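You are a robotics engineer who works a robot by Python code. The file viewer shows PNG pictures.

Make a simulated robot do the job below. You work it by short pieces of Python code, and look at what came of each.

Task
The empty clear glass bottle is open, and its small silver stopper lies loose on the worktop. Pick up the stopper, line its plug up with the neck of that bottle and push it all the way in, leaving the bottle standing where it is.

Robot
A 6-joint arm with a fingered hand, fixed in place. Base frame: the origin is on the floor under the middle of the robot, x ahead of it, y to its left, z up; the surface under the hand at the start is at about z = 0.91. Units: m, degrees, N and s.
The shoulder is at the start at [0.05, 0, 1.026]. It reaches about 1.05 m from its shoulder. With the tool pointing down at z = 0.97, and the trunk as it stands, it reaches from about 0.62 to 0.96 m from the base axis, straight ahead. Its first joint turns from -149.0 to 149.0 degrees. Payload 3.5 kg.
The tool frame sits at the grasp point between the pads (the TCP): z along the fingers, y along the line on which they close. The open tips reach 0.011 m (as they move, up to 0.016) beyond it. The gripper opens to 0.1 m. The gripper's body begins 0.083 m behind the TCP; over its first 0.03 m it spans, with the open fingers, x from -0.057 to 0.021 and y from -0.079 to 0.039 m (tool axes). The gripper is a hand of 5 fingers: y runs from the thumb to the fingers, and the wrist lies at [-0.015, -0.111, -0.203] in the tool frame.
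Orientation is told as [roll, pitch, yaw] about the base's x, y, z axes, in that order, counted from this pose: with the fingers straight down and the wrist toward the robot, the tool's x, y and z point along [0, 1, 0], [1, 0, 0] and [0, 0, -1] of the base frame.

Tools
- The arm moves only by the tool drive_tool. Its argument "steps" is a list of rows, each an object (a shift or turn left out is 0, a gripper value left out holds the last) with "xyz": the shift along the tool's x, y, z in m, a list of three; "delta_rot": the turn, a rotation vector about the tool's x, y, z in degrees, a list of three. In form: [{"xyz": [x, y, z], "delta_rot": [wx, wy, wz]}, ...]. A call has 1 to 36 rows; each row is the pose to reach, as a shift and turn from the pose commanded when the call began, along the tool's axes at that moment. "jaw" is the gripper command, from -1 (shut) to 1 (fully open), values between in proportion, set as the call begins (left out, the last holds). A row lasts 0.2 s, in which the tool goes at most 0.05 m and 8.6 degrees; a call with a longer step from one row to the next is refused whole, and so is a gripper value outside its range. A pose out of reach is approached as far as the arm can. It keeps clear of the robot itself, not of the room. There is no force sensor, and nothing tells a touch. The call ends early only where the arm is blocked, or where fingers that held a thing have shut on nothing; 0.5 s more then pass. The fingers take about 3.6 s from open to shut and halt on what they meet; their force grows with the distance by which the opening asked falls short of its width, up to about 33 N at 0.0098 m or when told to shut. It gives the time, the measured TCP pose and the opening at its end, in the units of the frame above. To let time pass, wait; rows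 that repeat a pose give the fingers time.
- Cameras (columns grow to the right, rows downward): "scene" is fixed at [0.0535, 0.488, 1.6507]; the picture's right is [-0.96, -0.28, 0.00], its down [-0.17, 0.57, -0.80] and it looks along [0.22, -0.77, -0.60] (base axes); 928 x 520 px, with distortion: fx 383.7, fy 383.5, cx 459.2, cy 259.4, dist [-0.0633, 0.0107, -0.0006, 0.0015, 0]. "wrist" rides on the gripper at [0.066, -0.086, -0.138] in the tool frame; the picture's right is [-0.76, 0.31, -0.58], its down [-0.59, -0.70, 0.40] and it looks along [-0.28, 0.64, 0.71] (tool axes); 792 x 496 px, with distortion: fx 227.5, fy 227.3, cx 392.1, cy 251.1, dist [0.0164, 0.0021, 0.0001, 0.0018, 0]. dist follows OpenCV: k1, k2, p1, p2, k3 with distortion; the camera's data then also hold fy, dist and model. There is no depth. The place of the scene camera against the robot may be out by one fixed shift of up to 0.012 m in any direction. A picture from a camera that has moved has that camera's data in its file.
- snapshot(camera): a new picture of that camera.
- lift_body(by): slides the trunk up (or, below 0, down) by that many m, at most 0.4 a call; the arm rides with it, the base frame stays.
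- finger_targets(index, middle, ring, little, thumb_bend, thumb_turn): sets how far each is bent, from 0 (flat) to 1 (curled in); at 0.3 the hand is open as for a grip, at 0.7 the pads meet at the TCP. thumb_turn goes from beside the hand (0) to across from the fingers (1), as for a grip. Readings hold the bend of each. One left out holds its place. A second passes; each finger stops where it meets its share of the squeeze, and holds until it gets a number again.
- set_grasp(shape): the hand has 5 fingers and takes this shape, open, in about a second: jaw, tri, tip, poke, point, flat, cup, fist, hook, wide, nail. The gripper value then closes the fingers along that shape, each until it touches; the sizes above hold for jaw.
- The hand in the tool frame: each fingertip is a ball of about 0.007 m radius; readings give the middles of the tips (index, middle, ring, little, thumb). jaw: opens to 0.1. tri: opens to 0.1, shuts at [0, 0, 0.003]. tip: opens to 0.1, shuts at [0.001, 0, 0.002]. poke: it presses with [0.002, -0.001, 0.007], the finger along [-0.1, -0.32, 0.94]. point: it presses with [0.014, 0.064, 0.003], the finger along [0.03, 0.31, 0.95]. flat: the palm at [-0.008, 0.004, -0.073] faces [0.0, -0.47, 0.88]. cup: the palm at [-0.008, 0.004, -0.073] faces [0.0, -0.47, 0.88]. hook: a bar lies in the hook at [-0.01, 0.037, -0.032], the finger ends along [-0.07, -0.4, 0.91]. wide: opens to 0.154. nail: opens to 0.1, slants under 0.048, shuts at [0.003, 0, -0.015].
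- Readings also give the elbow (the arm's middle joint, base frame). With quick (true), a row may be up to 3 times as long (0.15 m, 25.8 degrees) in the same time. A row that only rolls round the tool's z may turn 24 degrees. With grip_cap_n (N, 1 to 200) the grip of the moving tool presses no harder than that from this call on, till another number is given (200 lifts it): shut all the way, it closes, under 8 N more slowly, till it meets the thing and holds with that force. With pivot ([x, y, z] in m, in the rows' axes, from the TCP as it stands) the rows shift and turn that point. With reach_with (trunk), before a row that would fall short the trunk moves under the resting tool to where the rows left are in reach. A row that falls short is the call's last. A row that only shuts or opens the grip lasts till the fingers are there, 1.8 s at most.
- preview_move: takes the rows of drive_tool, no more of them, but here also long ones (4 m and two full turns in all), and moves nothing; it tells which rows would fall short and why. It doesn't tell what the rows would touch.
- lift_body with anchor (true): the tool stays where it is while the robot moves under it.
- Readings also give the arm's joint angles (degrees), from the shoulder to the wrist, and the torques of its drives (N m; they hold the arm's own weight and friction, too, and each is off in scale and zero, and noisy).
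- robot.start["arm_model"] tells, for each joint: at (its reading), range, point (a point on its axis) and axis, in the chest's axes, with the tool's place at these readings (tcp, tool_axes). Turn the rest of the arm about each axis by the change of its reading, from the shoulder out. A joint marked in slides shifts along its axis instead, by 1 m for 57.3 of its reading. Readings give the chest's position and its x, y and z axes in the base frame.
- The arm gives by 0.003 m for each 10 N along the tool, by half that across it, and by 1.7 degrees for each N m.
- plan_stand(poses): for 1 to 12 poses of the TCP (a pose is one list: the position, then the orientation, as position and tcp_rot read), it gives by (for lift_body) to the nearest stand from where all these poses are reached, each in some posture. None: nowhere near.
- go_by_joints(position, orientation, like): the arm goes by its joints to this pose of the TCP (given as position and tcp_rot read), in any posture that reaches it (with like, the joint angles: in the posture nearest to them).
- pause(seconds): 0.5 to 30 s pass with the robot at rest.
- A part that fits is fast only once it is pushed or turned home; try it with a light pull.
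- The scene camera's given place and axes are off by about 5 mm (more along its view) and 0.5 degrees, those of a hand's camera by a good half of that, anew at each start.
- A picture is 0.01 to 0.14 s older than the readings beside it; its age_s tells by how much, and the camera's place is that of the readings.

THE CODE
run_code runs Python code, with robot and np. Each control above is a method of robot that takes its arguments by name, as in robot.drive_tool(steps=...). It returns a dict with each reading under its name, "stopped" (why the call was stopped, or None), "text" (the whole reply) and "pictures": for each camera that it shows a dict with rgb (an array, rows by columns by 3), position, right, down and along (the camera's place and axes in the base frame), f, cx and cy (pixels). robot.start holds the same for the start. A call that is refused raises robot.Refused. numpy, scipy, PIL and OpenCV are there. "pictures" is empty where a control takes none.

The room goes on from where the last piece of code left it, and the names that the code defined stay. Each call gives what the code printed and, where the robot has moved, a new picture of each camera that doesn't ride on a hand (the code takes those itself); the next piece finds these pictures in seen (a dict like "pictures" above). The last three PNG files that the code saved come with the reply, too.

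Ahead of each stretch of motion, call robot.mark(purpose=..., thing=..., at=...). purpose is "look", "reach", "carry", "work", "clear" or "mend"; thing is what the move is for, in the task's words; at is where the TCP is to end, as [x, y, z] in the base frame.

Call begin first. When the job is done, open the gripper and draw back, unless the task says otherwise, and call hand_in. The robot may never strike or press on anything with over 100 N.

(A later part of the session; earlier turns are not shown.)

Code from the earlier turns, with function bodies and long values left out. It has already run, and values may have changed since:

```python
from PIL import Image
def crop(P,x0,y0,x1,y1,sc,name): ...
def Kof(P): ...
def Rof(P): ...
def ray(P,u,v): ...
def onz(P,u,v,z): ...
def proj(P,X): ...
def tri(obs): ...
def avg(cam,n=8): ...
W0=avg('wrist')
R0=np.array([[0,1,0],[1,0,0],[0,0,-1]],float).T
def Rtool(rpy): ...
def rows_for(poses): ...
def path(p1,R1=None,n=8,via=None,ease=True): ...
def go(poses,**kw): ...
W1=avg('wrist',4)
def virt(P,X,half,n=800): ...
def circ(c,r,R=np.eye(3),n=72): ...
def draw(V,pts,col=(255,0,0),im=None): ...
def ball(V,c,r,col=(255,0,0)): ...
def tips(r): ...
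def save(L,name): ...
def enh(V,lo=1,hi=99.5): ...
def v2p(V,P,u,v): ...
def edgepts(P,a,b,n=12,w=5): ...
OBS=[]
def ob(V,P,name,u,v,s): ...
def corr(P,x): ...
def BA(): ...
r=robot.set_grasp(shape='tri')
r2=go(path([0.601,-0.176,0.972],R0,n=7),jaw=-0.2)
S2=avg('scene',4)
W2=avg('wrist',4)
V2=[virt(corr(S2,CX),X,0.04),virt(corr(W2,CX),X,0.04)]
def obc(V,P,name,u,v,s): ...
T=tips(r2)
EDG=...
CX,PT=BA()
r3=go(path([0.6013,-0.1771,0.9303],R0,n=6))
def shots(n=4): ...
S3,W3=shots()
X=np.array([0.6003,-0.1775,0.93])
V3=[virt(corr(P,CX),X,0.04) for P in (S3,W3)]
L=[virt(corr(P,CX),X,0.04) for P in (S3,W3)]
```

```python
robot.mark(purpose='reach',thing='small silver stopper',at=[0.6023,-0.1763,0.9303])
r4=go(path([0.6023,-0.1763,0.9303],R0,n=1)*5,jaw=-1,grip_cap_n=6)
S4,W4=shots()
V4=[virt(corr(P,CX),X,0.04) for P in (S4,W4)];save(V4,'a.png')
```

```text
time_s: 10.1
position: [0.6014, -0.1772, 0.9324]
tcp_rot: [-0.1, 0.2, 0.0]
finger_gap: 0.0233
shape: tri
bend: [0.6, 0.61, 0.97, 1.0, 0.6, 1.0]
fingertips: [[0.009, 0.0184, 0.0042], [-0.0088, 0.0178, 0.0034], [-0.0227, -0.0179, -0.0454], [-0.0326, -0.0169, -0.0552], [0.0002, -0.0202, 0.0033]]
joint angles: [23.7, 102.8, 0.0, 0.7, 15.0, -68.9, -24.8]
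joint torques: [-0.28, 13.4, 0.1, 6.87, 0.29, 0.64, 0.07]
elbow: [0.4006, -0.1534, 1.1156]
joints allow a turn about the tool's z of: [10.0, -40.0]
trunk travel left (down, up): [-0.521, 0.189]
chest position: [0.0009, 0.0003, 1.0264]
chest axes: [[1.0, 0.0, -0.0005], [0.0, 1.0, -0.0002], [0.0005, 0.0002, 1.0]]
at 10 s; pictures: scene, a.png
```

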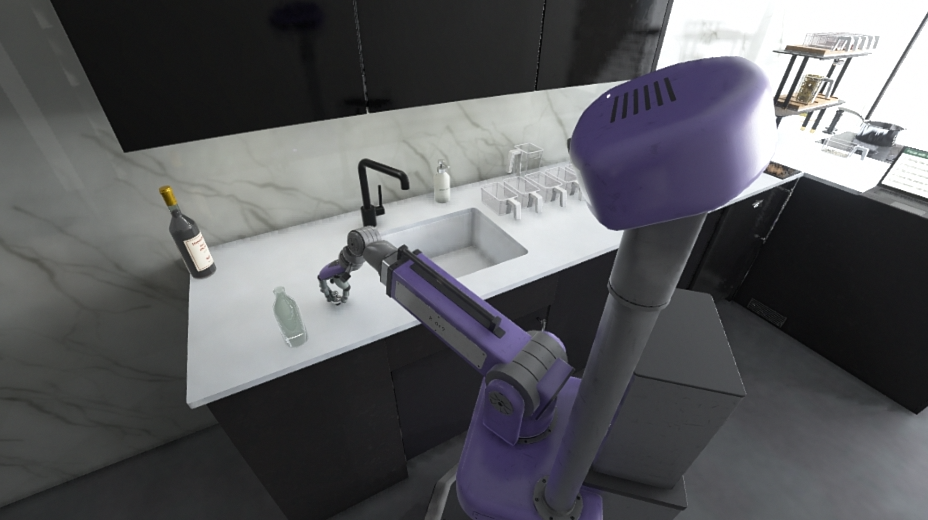

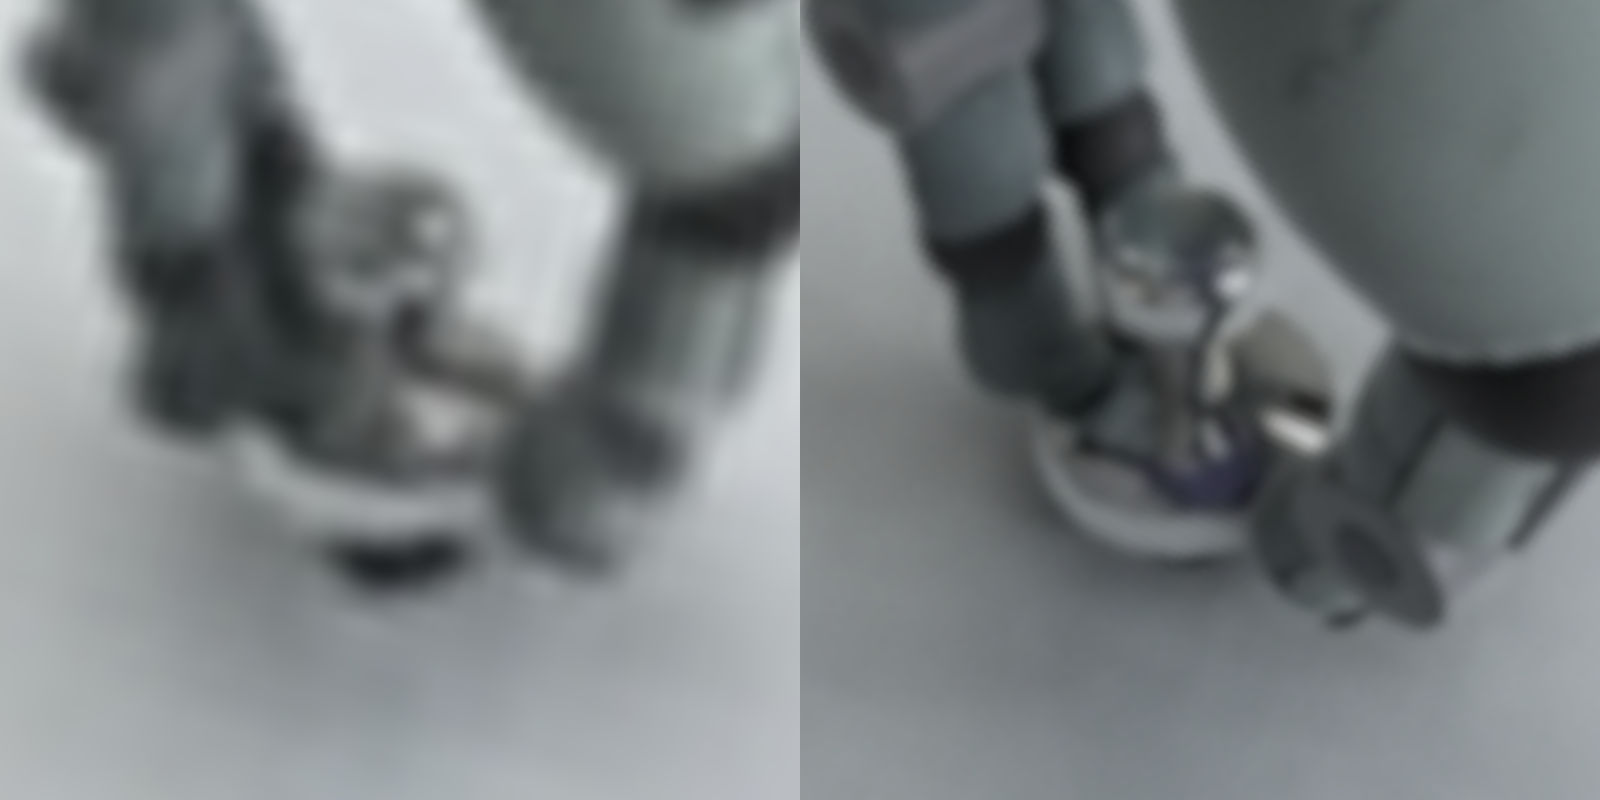

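```python
robot.mark(purpose='carry',thing='small silver stopper',at=[0.6023,-0.1763,0.975])
r5=go(path([0.6023,-0.1763,0.975],R0,n=6))
S5,W5=shots()
def TX(r,v): return np.array(r['position'])+Rtool(r['tcp_rot'])@np.array(v)
V5=[virt(corr(P,CX),TX(r5,[0,0,0]),0.04) for P in (S5,W5)];save(V5,'a.png')
V4=[virt(corr(P,CX),TX(r4,[0,0,0]),0.04) for P in (S4,W4)];save(V4,'b.png')
```

```text
time_s: 11.7
position: [0.6002, -0.177, 0.9765]
tcp_rot: [-0.1, 0.2, 0.0]
finger_gap: 0.0224
shape: tri
bend: [0.6, 0.61, 1.0, 1.0, 0.6, 1.0]
fingertips: [[0.009, 0.0184, 0.0042], [-0.0088, 0.0178, 0.0034], [-0.0232, -0.0195, -0.0542], [-0.0323, -0.0175, -0.0624], [0.0009, -0.0208, 0.0028]]
joint angles: [23.6, 107.8, 0.0, 1.3, 14.5, -73.7, -23.4]
joint torques: [-0.21, 13.41, 0.02, 9.79, 0.31, 0.69, 0.07]
elbow: [0.3994, -0.1532, 1.1497]
joints allow a turn about the tool's z of: [120.0, -40.0]
trunk travel left (down, up): [-0.521, 0.189]
chest position: [0.0009, 0.0003, 1.0264]
chest axes: [[1.0, 0.0, -0.0005], [0.0, 1.0, -0.0002], [0.0005, 0.0002, 1.0]]
at 12 s; pictures: scene, a.png, b.png
```

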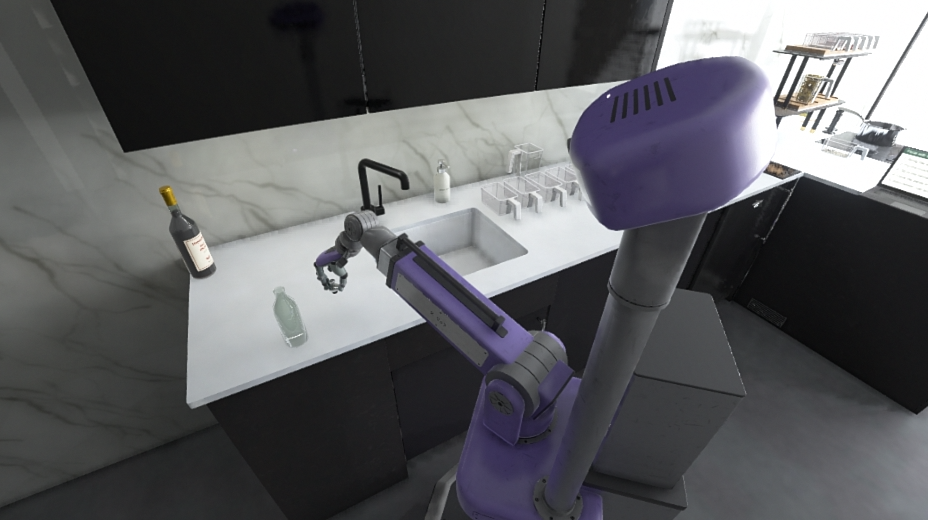

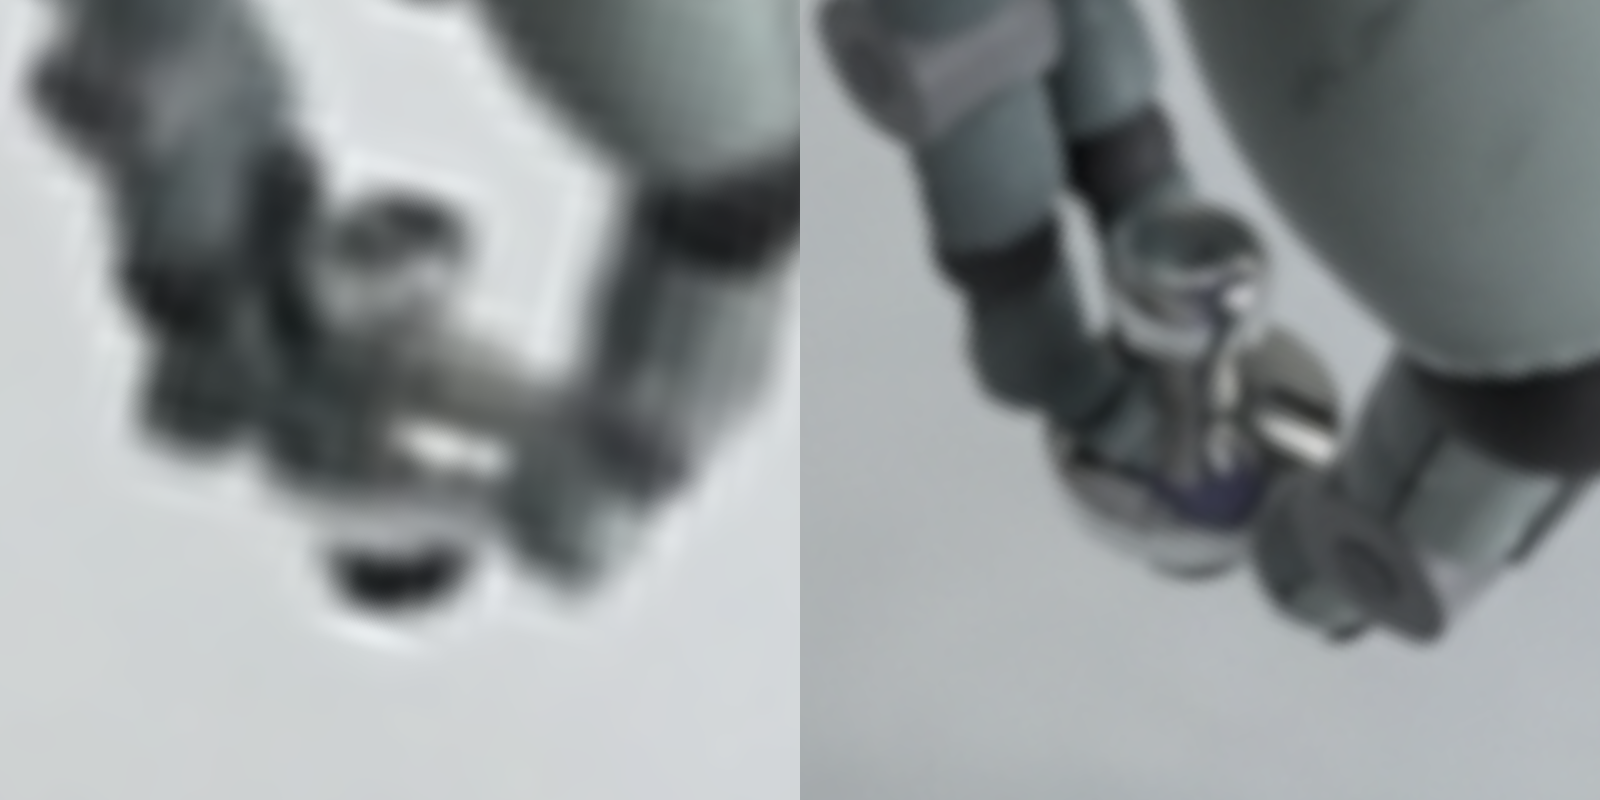

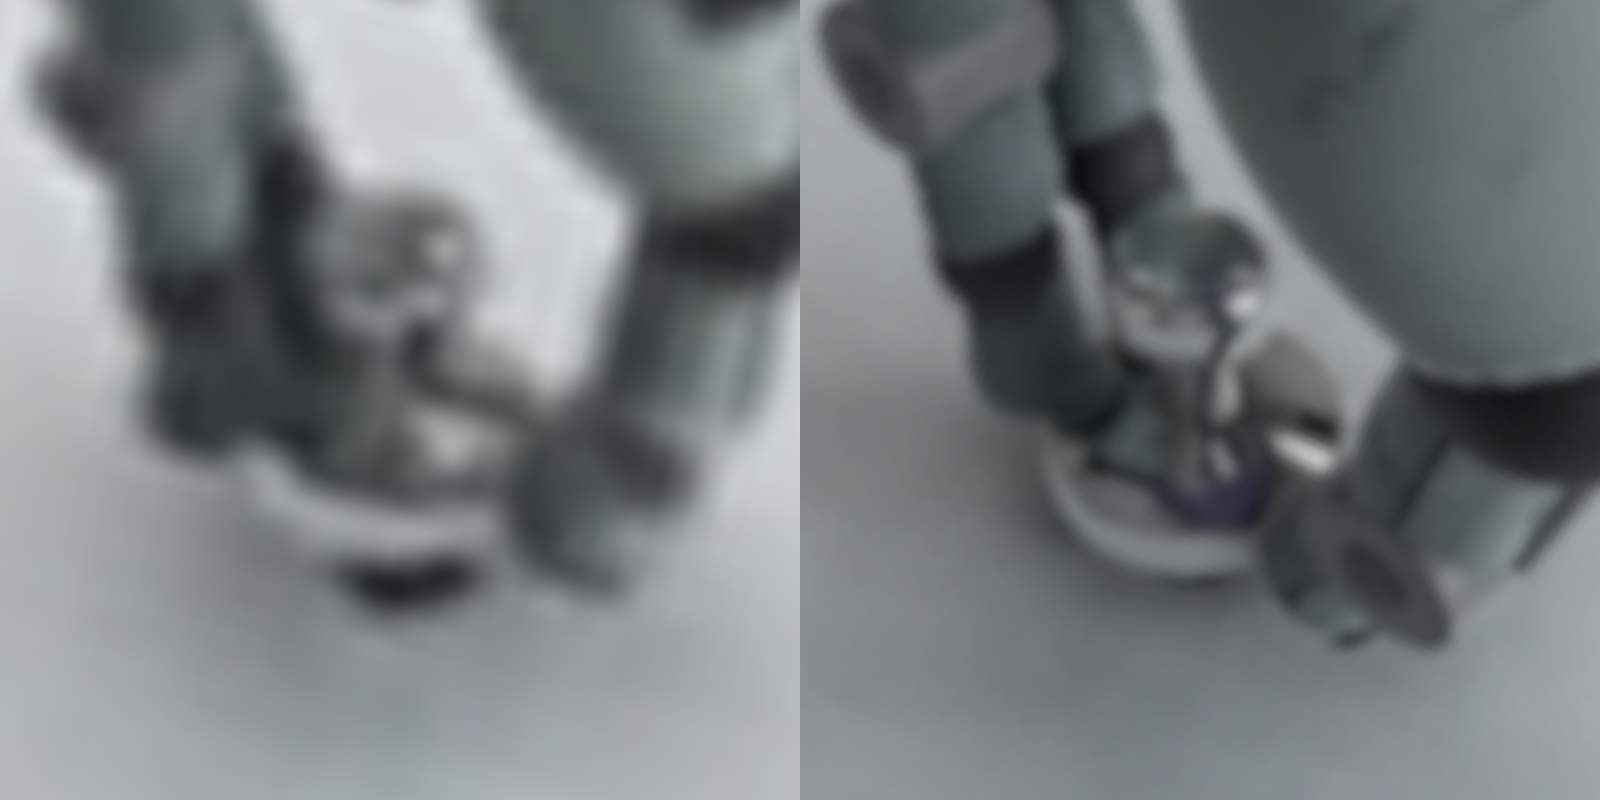

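```python
tgt=[0.6345,-0.0252,1.130]
PP=path(tgt,R0,n=16,via=[[0.6023,-0.1763,1.12],[0.62,-0.10,1.17]])
print(np.array([p for p,R in PP]))
robot.mark(purpose='carry',thing='small silver stopper',at=tgt)
r6=go(PP)
S6,W6=shots(8)
X=[0.6333,-0.026,1.105]
V6=[virt(corr(P,CX),X,0.05) for P in (S6,W6)];save(V6,'a.png')
crop(W6,0,0,792,496,2,'b.png')
```

```text
[[ 0.6023 -0.1763  0.9798]
 [ 0.6024 -0.1759  0.9932]
 [ 0.6027 -0.1744  1.0127]
 [ 0.6035 -0.171   1.036 ]
 [ 0.6049 -0.165   1.0606]
 [ 0.607  -0.1558  1.0843]
 [ 0.6097 -0.1437  1.1051]
 [ 0.613  -0.1288  1.1219]
 [ 0.6166 -0.112   1.1338]
 [ 0.6204 -0.0942  1.1408]
 [ 0.6242 -0.0765  1.1432]
 [ 0.6275 -0.0601  1.1421]
 [ 0.6304 -0.0459  1.1388]
 [ 0.6326 -0.0348  1.1347]
 [ 0.634  -0.0277  1.1313]
 [ 0.6345 -0.0252  1.13  ]]
time_s: 15.5
position: [0.6339, -0.0246, 1.1309]
tcp_rot: [-0.1, 0.2, 0.0]
finger_gap: 0.0218
shape: tri
bend: [0.6, 0.61, 1.0, 1.0, 0.61, 1.0]
fingertips: [[0.009, 0.0184, 0.0042], [-0.0088, 0.0178, 0.0034], [-0.0234, -0.0186, -0.0557], [-0.0317, -0.0175, -0.0619], [-0.0004, -0.0207, 0.0031]]
joint angles: [5.0, 123.0, 0.0, 4.9, 3.0, -86.2, -4.2]
joint torques: [0.15, 13.25, 0.37, 16.15, 0.13, 0.77, 0.04]
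elbow: [0.4383, -0.0338, 1.2802]
joints allow a turn about the tool's z of: [80.0, -50.0]
trunk travel left (down, up): [-0.521, 0.189]
chest position: [0.001, 0.0007, 1.0264]
chest axes: [[1.0, 0.0, -0.0006], [0.0, 1.0, -0.0006], [0.0006, 0.0006, 1.0]]
at 15 s; pictures: scene, a.png, b.png
```

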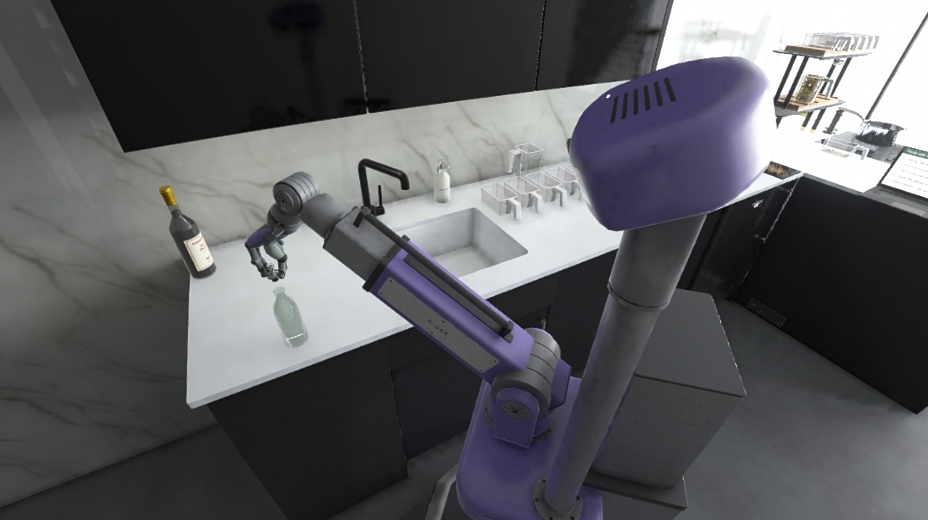

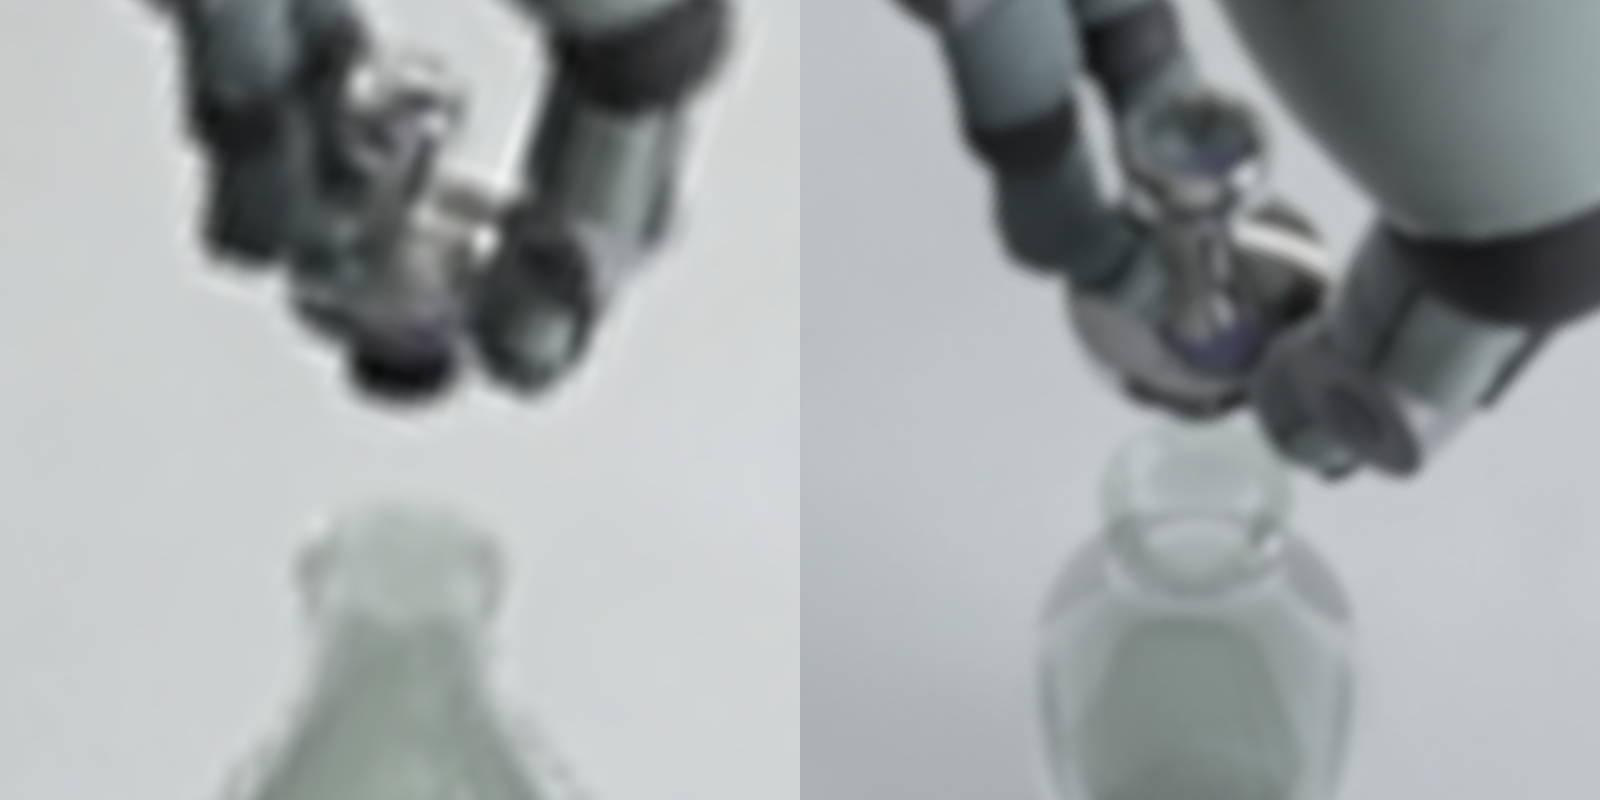

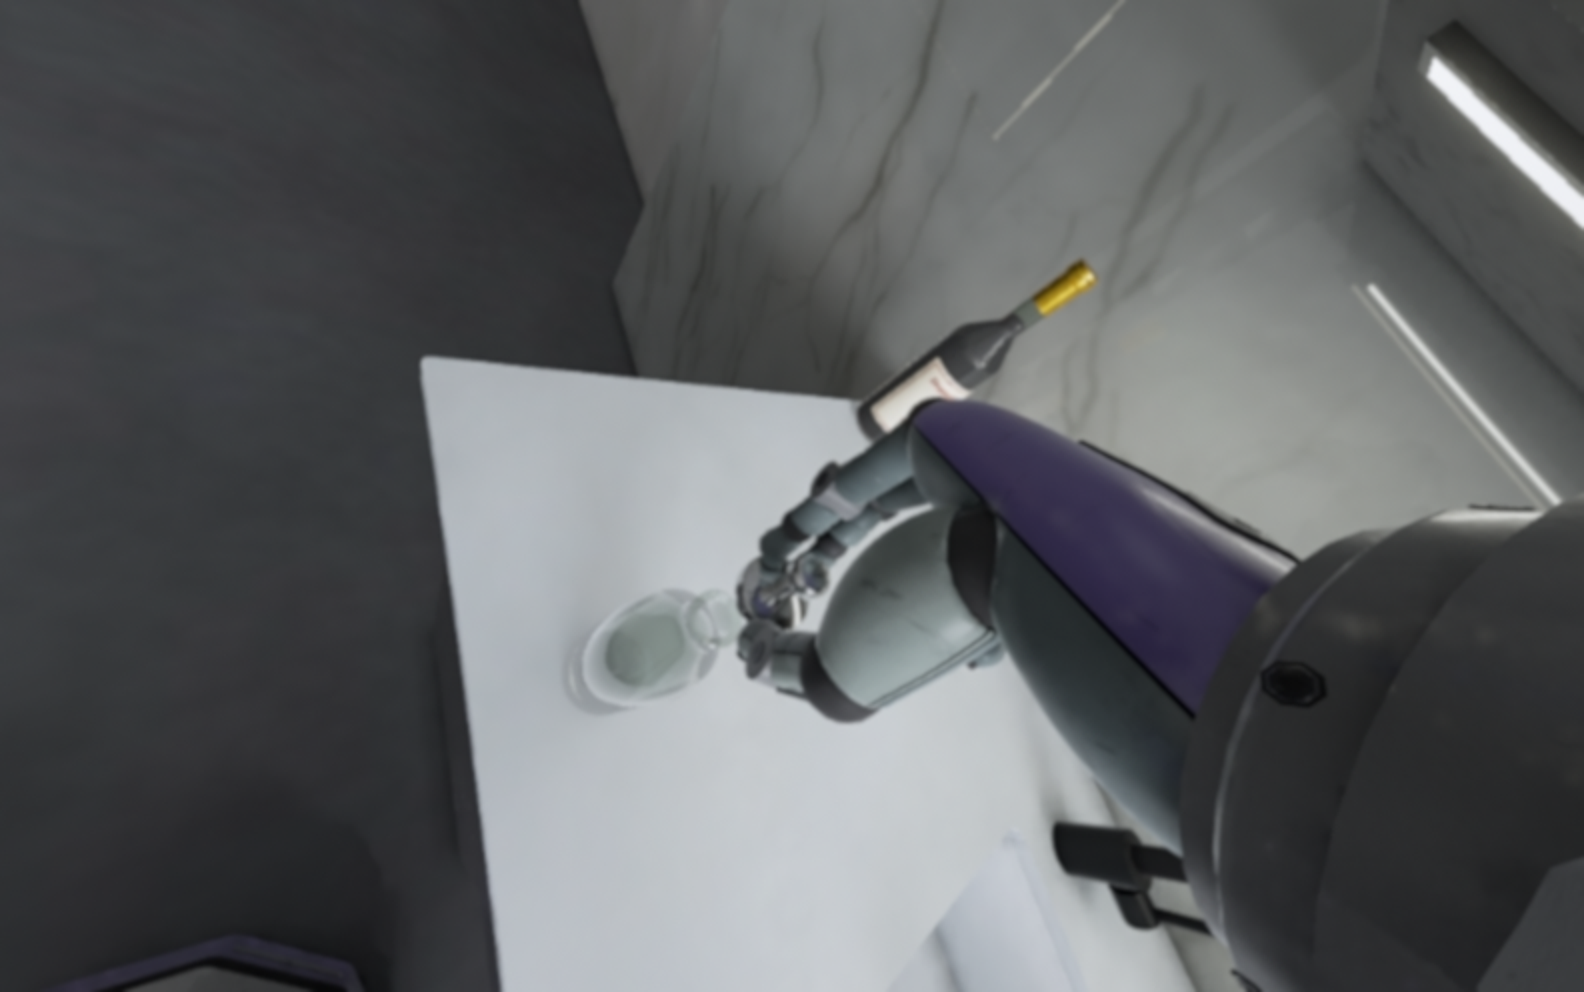

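```python
def inhand(W,half=0.025,n=530):
    Q=dict(corr(W4,CX));Q['rgb']=W['rgb'];V=virt(Q,TX(r4,[0,0,0]),half,n)
    for z,rr in((.0225,.007),(.0075,.0153),(.002,.0153),(-.019,.0076)): draw(V,circ(TX(r4,[0,0,0])+[0.0003,0.0002,-z],rr))
    return V
save([inhand(W) for W in (W4,W5,W6)],'a.png')
M=np.array([0.6335,-0.0259,1.0792])
L=[enh(virt(corr(P,CX),M,0.025,530),25,100) for P in (W6,W0,S6)]
Lb=[enh(virt(corr(P,CX),M,0.025,530),25,100) for P in (W6,W0,S6)]
for V in Lb: draw(V,circ(M,.0133))
Image.fromarray(np.vstack([np.hstack([v['rgb'] for v in l]) for l in (L,Lb)])).save('b.png')
L=[enh(virt(corr(W1,CX),M,0.025),30,99) for i in range(2)];draw(L[1],circ(M,.0133));draw(L[1],circ(M-[0,0,.02],.013));save(L,'c.png')
```

```text
at 15 s; pictures: a.png, b.png, c.png
```

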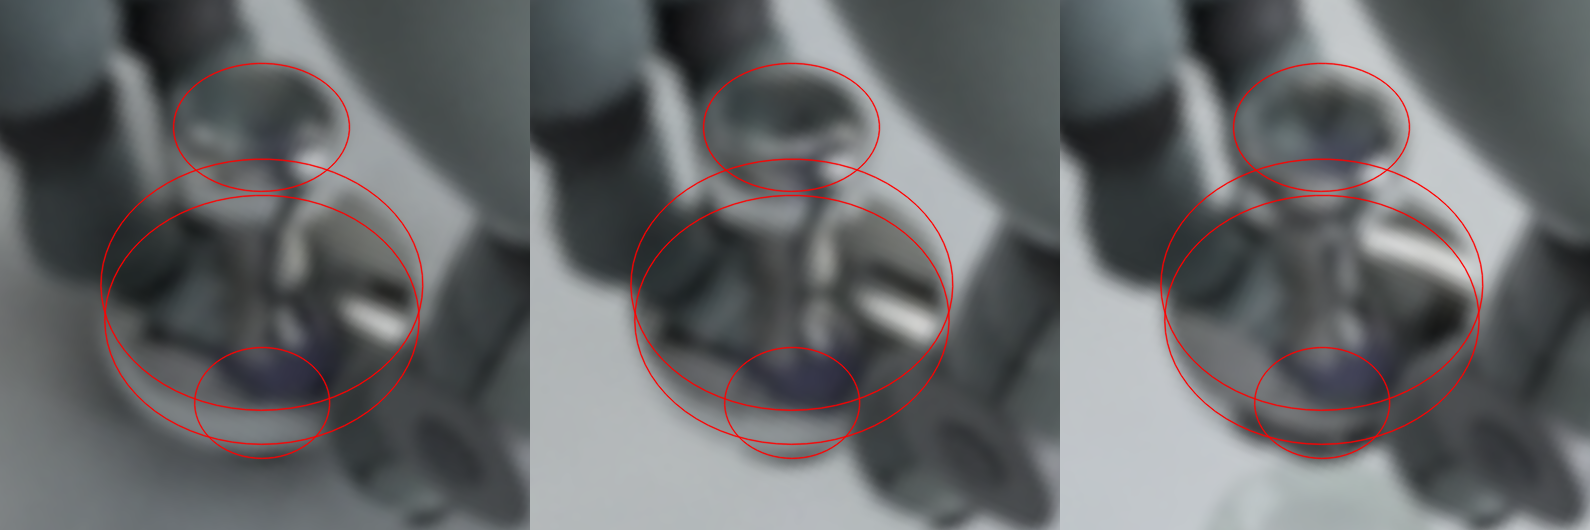

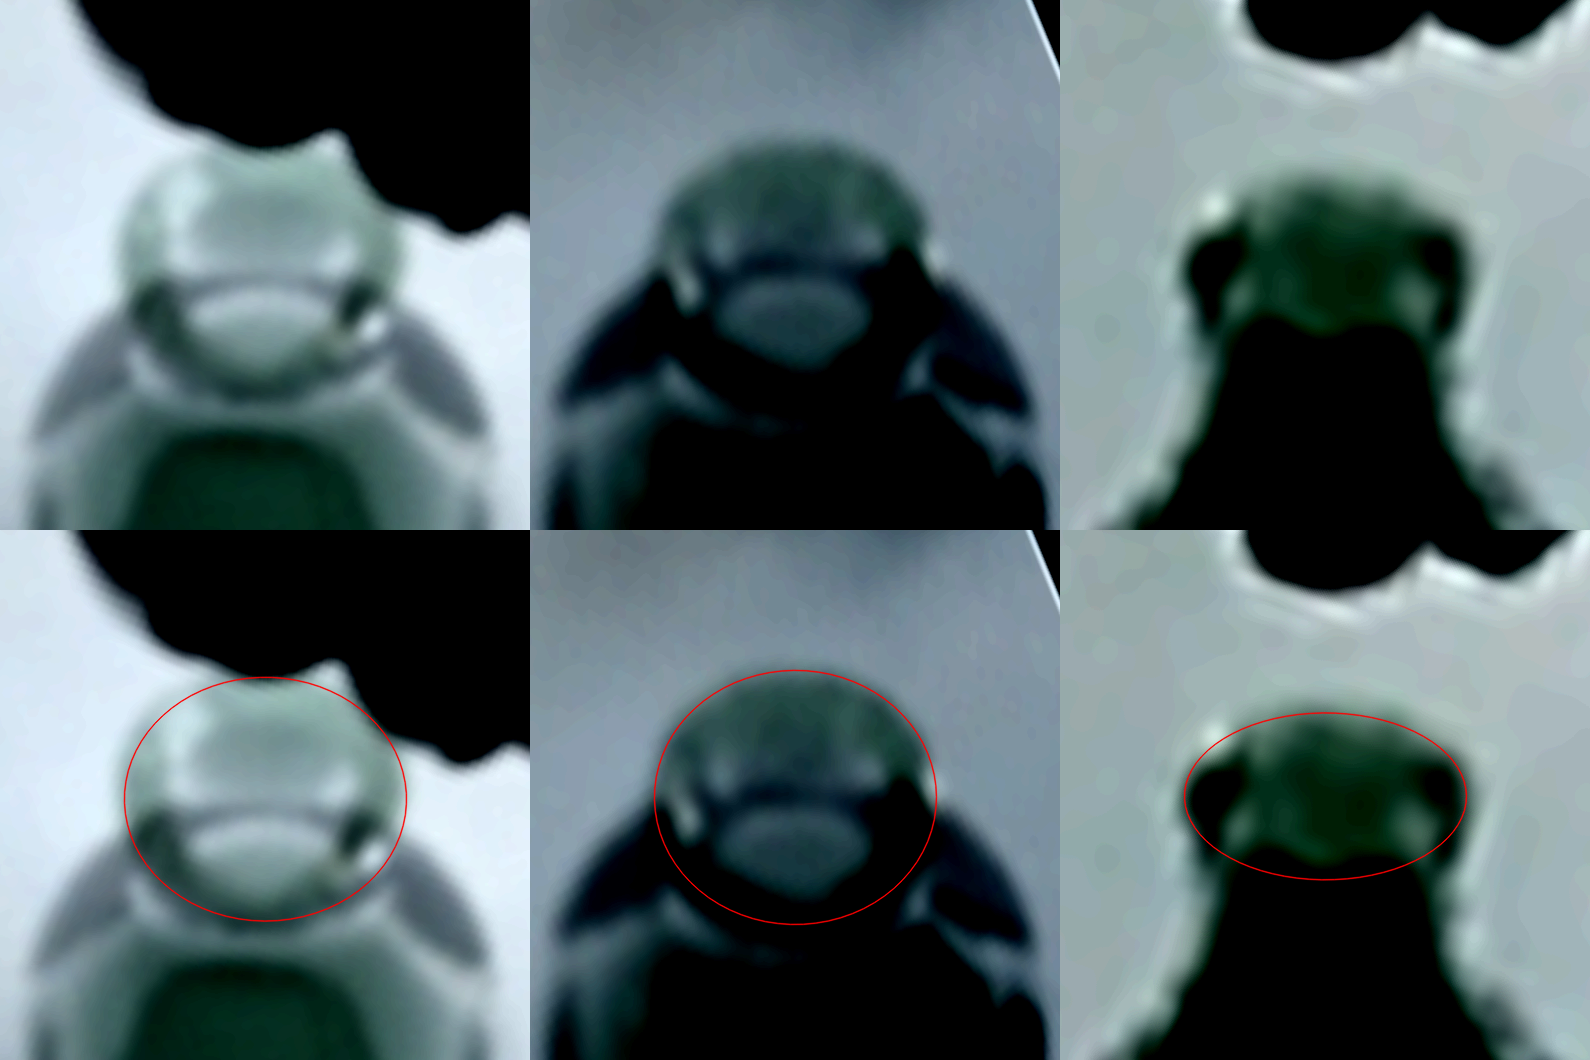

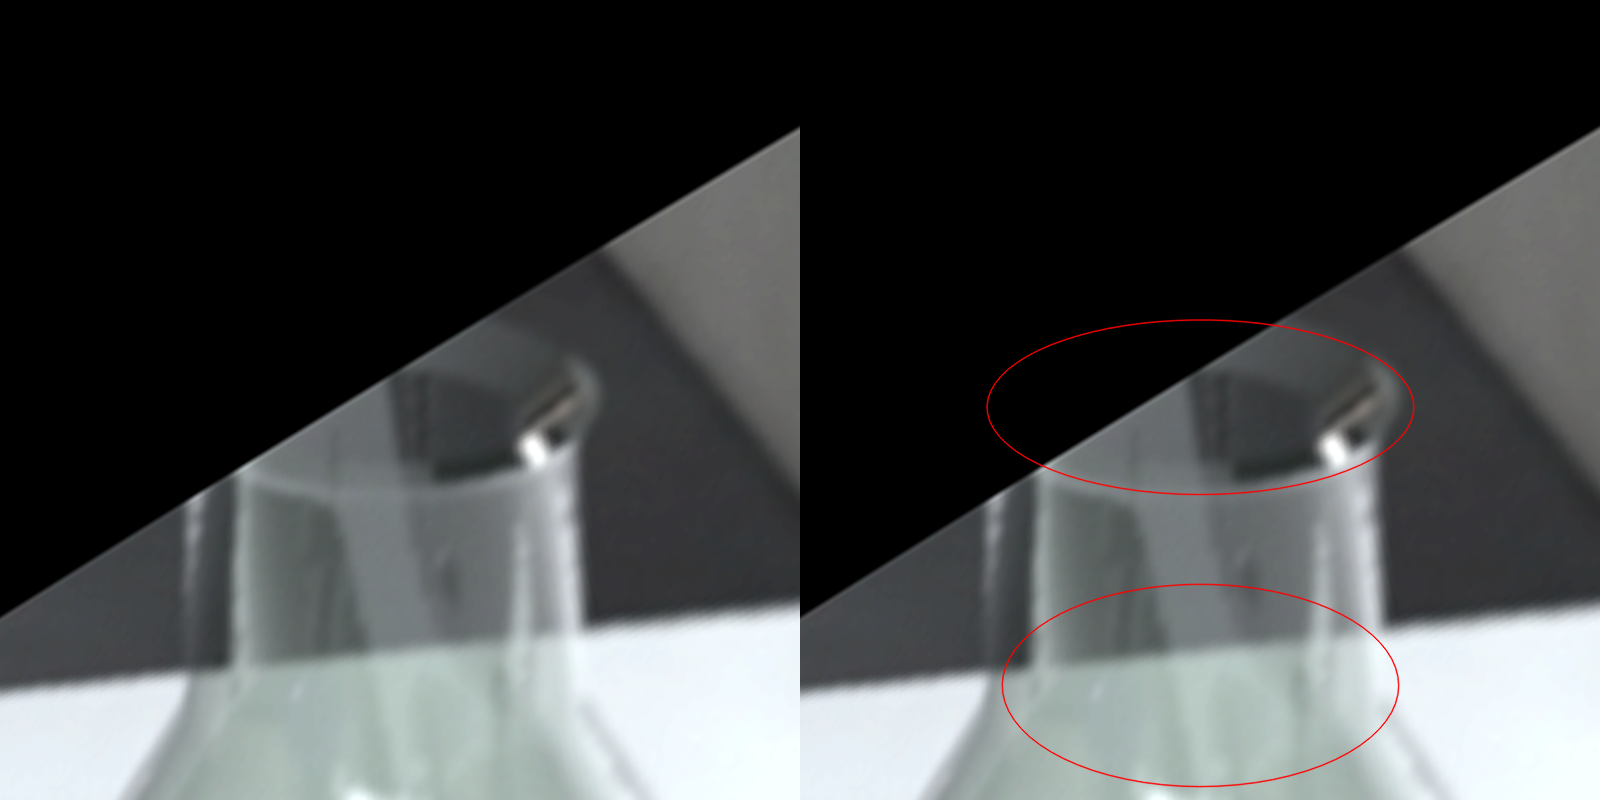

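```python
tgt=[0.6340,-0.0257,1.104]
robot.mark(purpose='carry',thing='small silver stopper',at=tgt)
r7=go(path(tgt,R0,n=6))
S7,W7=shots(8)
M=np.array([0.6333,-0.0253,1.0795])
def show(S,W,r):
    X=M+[0,0,0.01]
    save([virt(corr(P,CX),X,0.04) for P in (S,W)],'a.png')
    L=[virt(corr(P,CX),X,0.04) for P in (S,W)]
    for V in L:
        draw(V,circ(M,.0133),(0,160,0));draw(V,circ(M-[0,0,.05],.0285),(0,160,0))
        for z,rr in((.0225,.007),(.0075,.0153),(-.019,.0076)): draw(V,circ(TX(r,[0,0,0])+[0.0003,0.0002,-z],rr))
    save(L,'b.png')
show(S7,W7,r7)
```

```text
time_s: 17.0
position: [0.6327, -0.0257, 1.1042]
tcp_rot: [-0.1, 0.1, 0.0]
finger_gap: 0.0218
shape: tri
bend: [0.6, 0.61, 1.0, 1.0, 0.61, 1.0]
fingertips: [[0.009, 0.0184, 0.0042], [-0.0088, 0.0178, 0.0034], [-0.0234, -0.0186, -0.0557], [-0.0317, -0.0175, -0.0619], [-0.0004, -0.0207, 0.0031]]
joint angles: [5.0, 120.8, 0.0, 4.0, 3.0, -84.0, -4.3]
joint torques: [-0.72, 12.57, 0.25, 16.06, 0.02, 0.84, 0.09]
elbow: [0.4355, -0.0335, 1.258]
joints allow a turn about the tool's z of: [90.0, -50.0]
trunk travel left (down, up): [-0.521, 0.189]
chest position: [0.001, 0.0007, 1.0264]
chest axes: [[1.0, 0.0, -0.0006], [0.0, 1.0, -0.0006], [0.0006, 0.0006, 1.0]]
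at 17 s; pictures: scene, a.png, b.png
```

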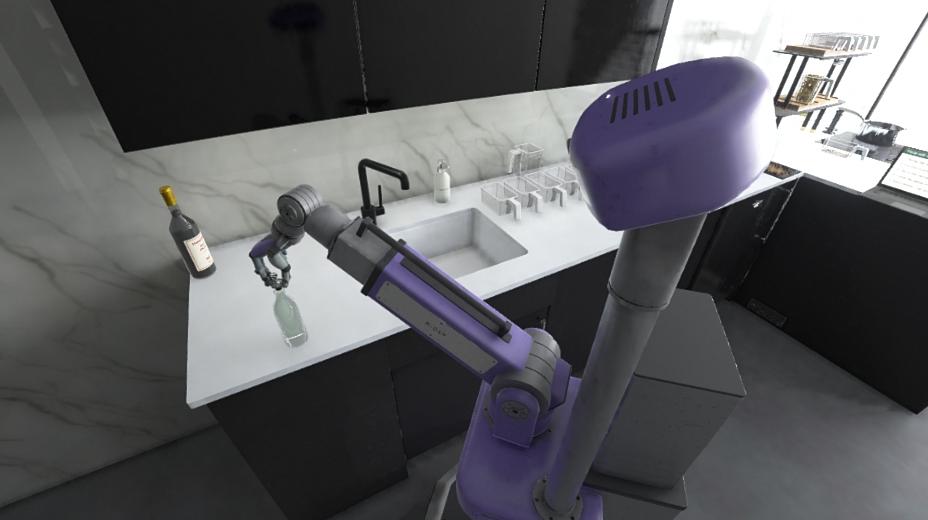

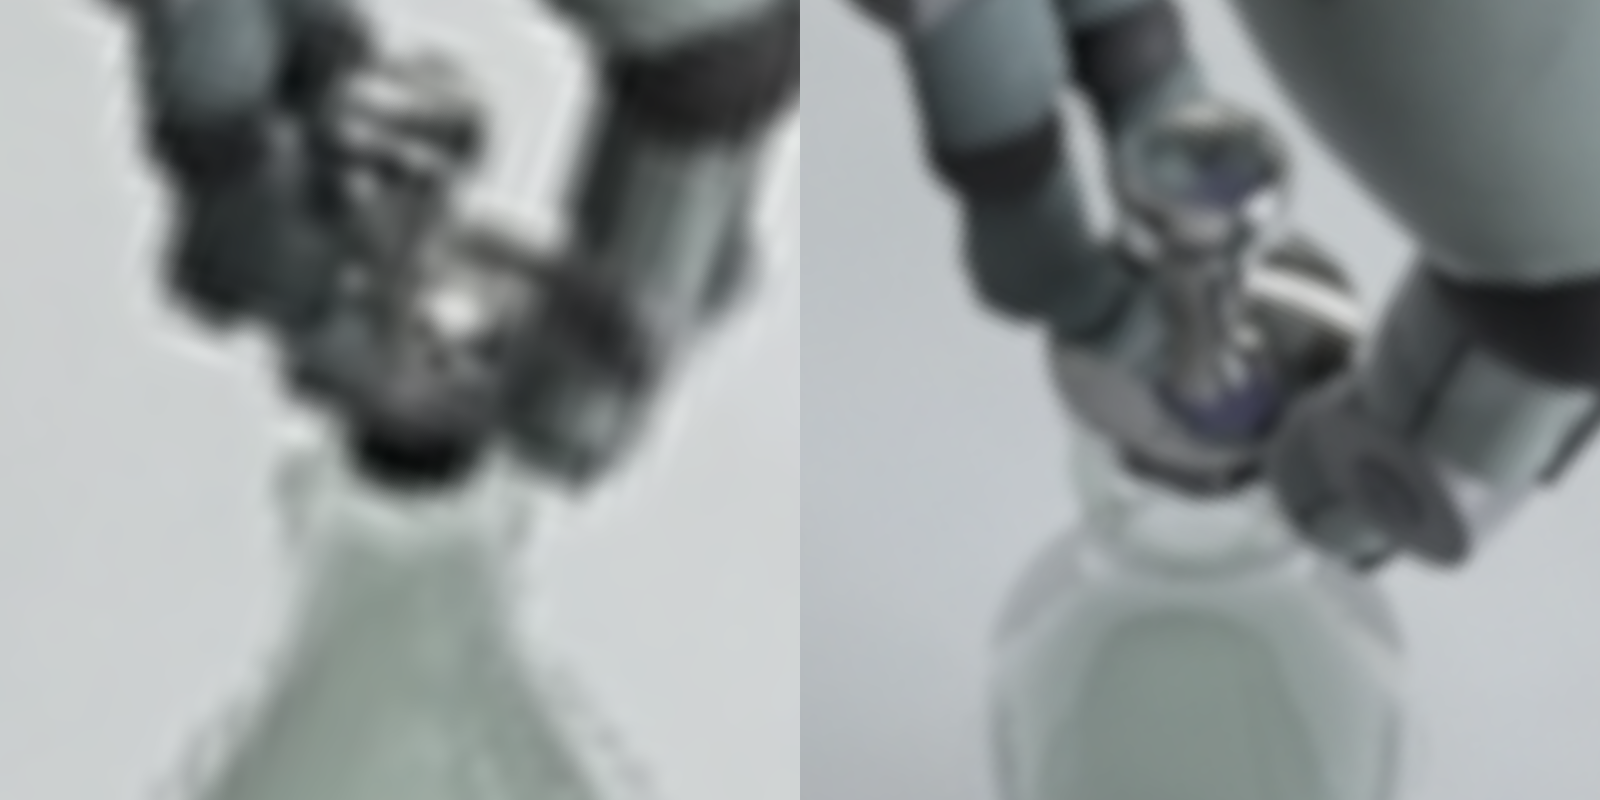

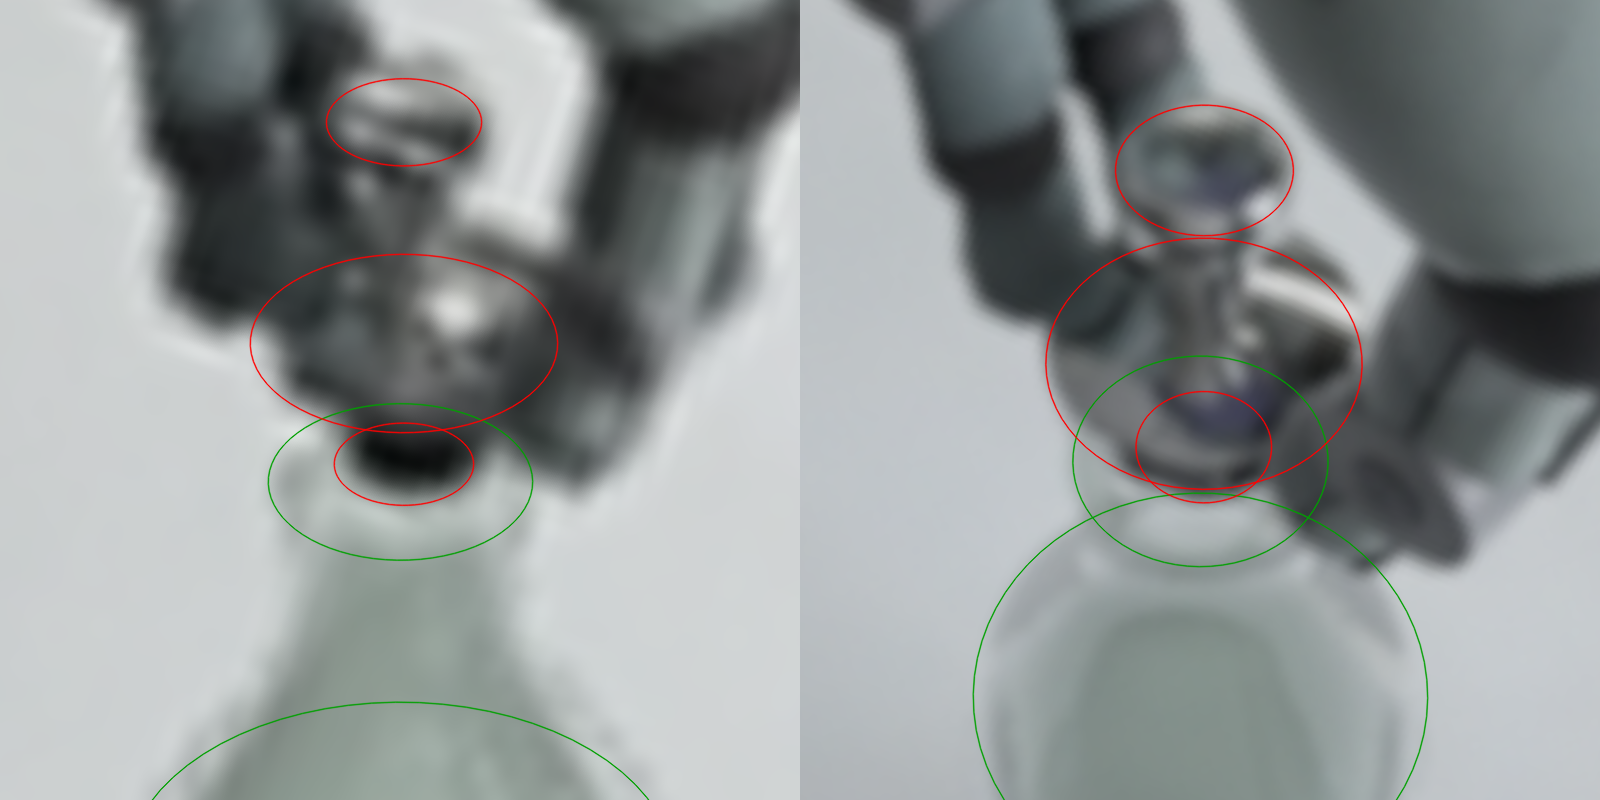

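```python
tgt=[0.6345,-0.0253,1.092]
robot.mark(purpose='work',thing='small silver stopper',at=tgt)
r8=go(path(tgt,R0,n=6))
S8,W8=shots(8)
show(S8,W8,r8)
save([inhand(W) for W in (W6,W7,W8)],'c.png')
```

```text
time_s: 18.4
position: [0.6325, -0.0258, 1.0925]
tcp_rot: [-0.1, 0.2, 0.0]
finger_gap: 0.022
shape: tri
bend: [0.6, 0.62, 1.0, 1.0, 0.61, 1.0]
fingertips: [[0.009, 0.0184, 0.0042], [-0.0088, 0.0178, 0.0034], [-0.0234, -0.0186, -0.0557], [-0.0317, -0.0175, -0.0619], [0.0011, -0.0211, 0.0033]]
joint angles: [5.0, 119.6, 0.0, 3.7, 3.0, -82.8, -4.4]
joint torques: [-0.06, 12.51, 0.13, 14.85, 0.11, 0.92, 0.04]
elbow: [0.435, -0.0354, 1.2463]
joints allow a turn about the tool's z of: [90.0, -50.0]
trunk travel left (down, up): [-0.521, 0.189]
chest position: [0.001, 0.0007, 1.0264]
chest axes: [[1.0, 0.0, -0.0006], [0.0, 1.0, -0.0006], [0.0006, 0.0006, 1.0]]
at 18 s; pictures: scene, a.png, b.png, c.png
```

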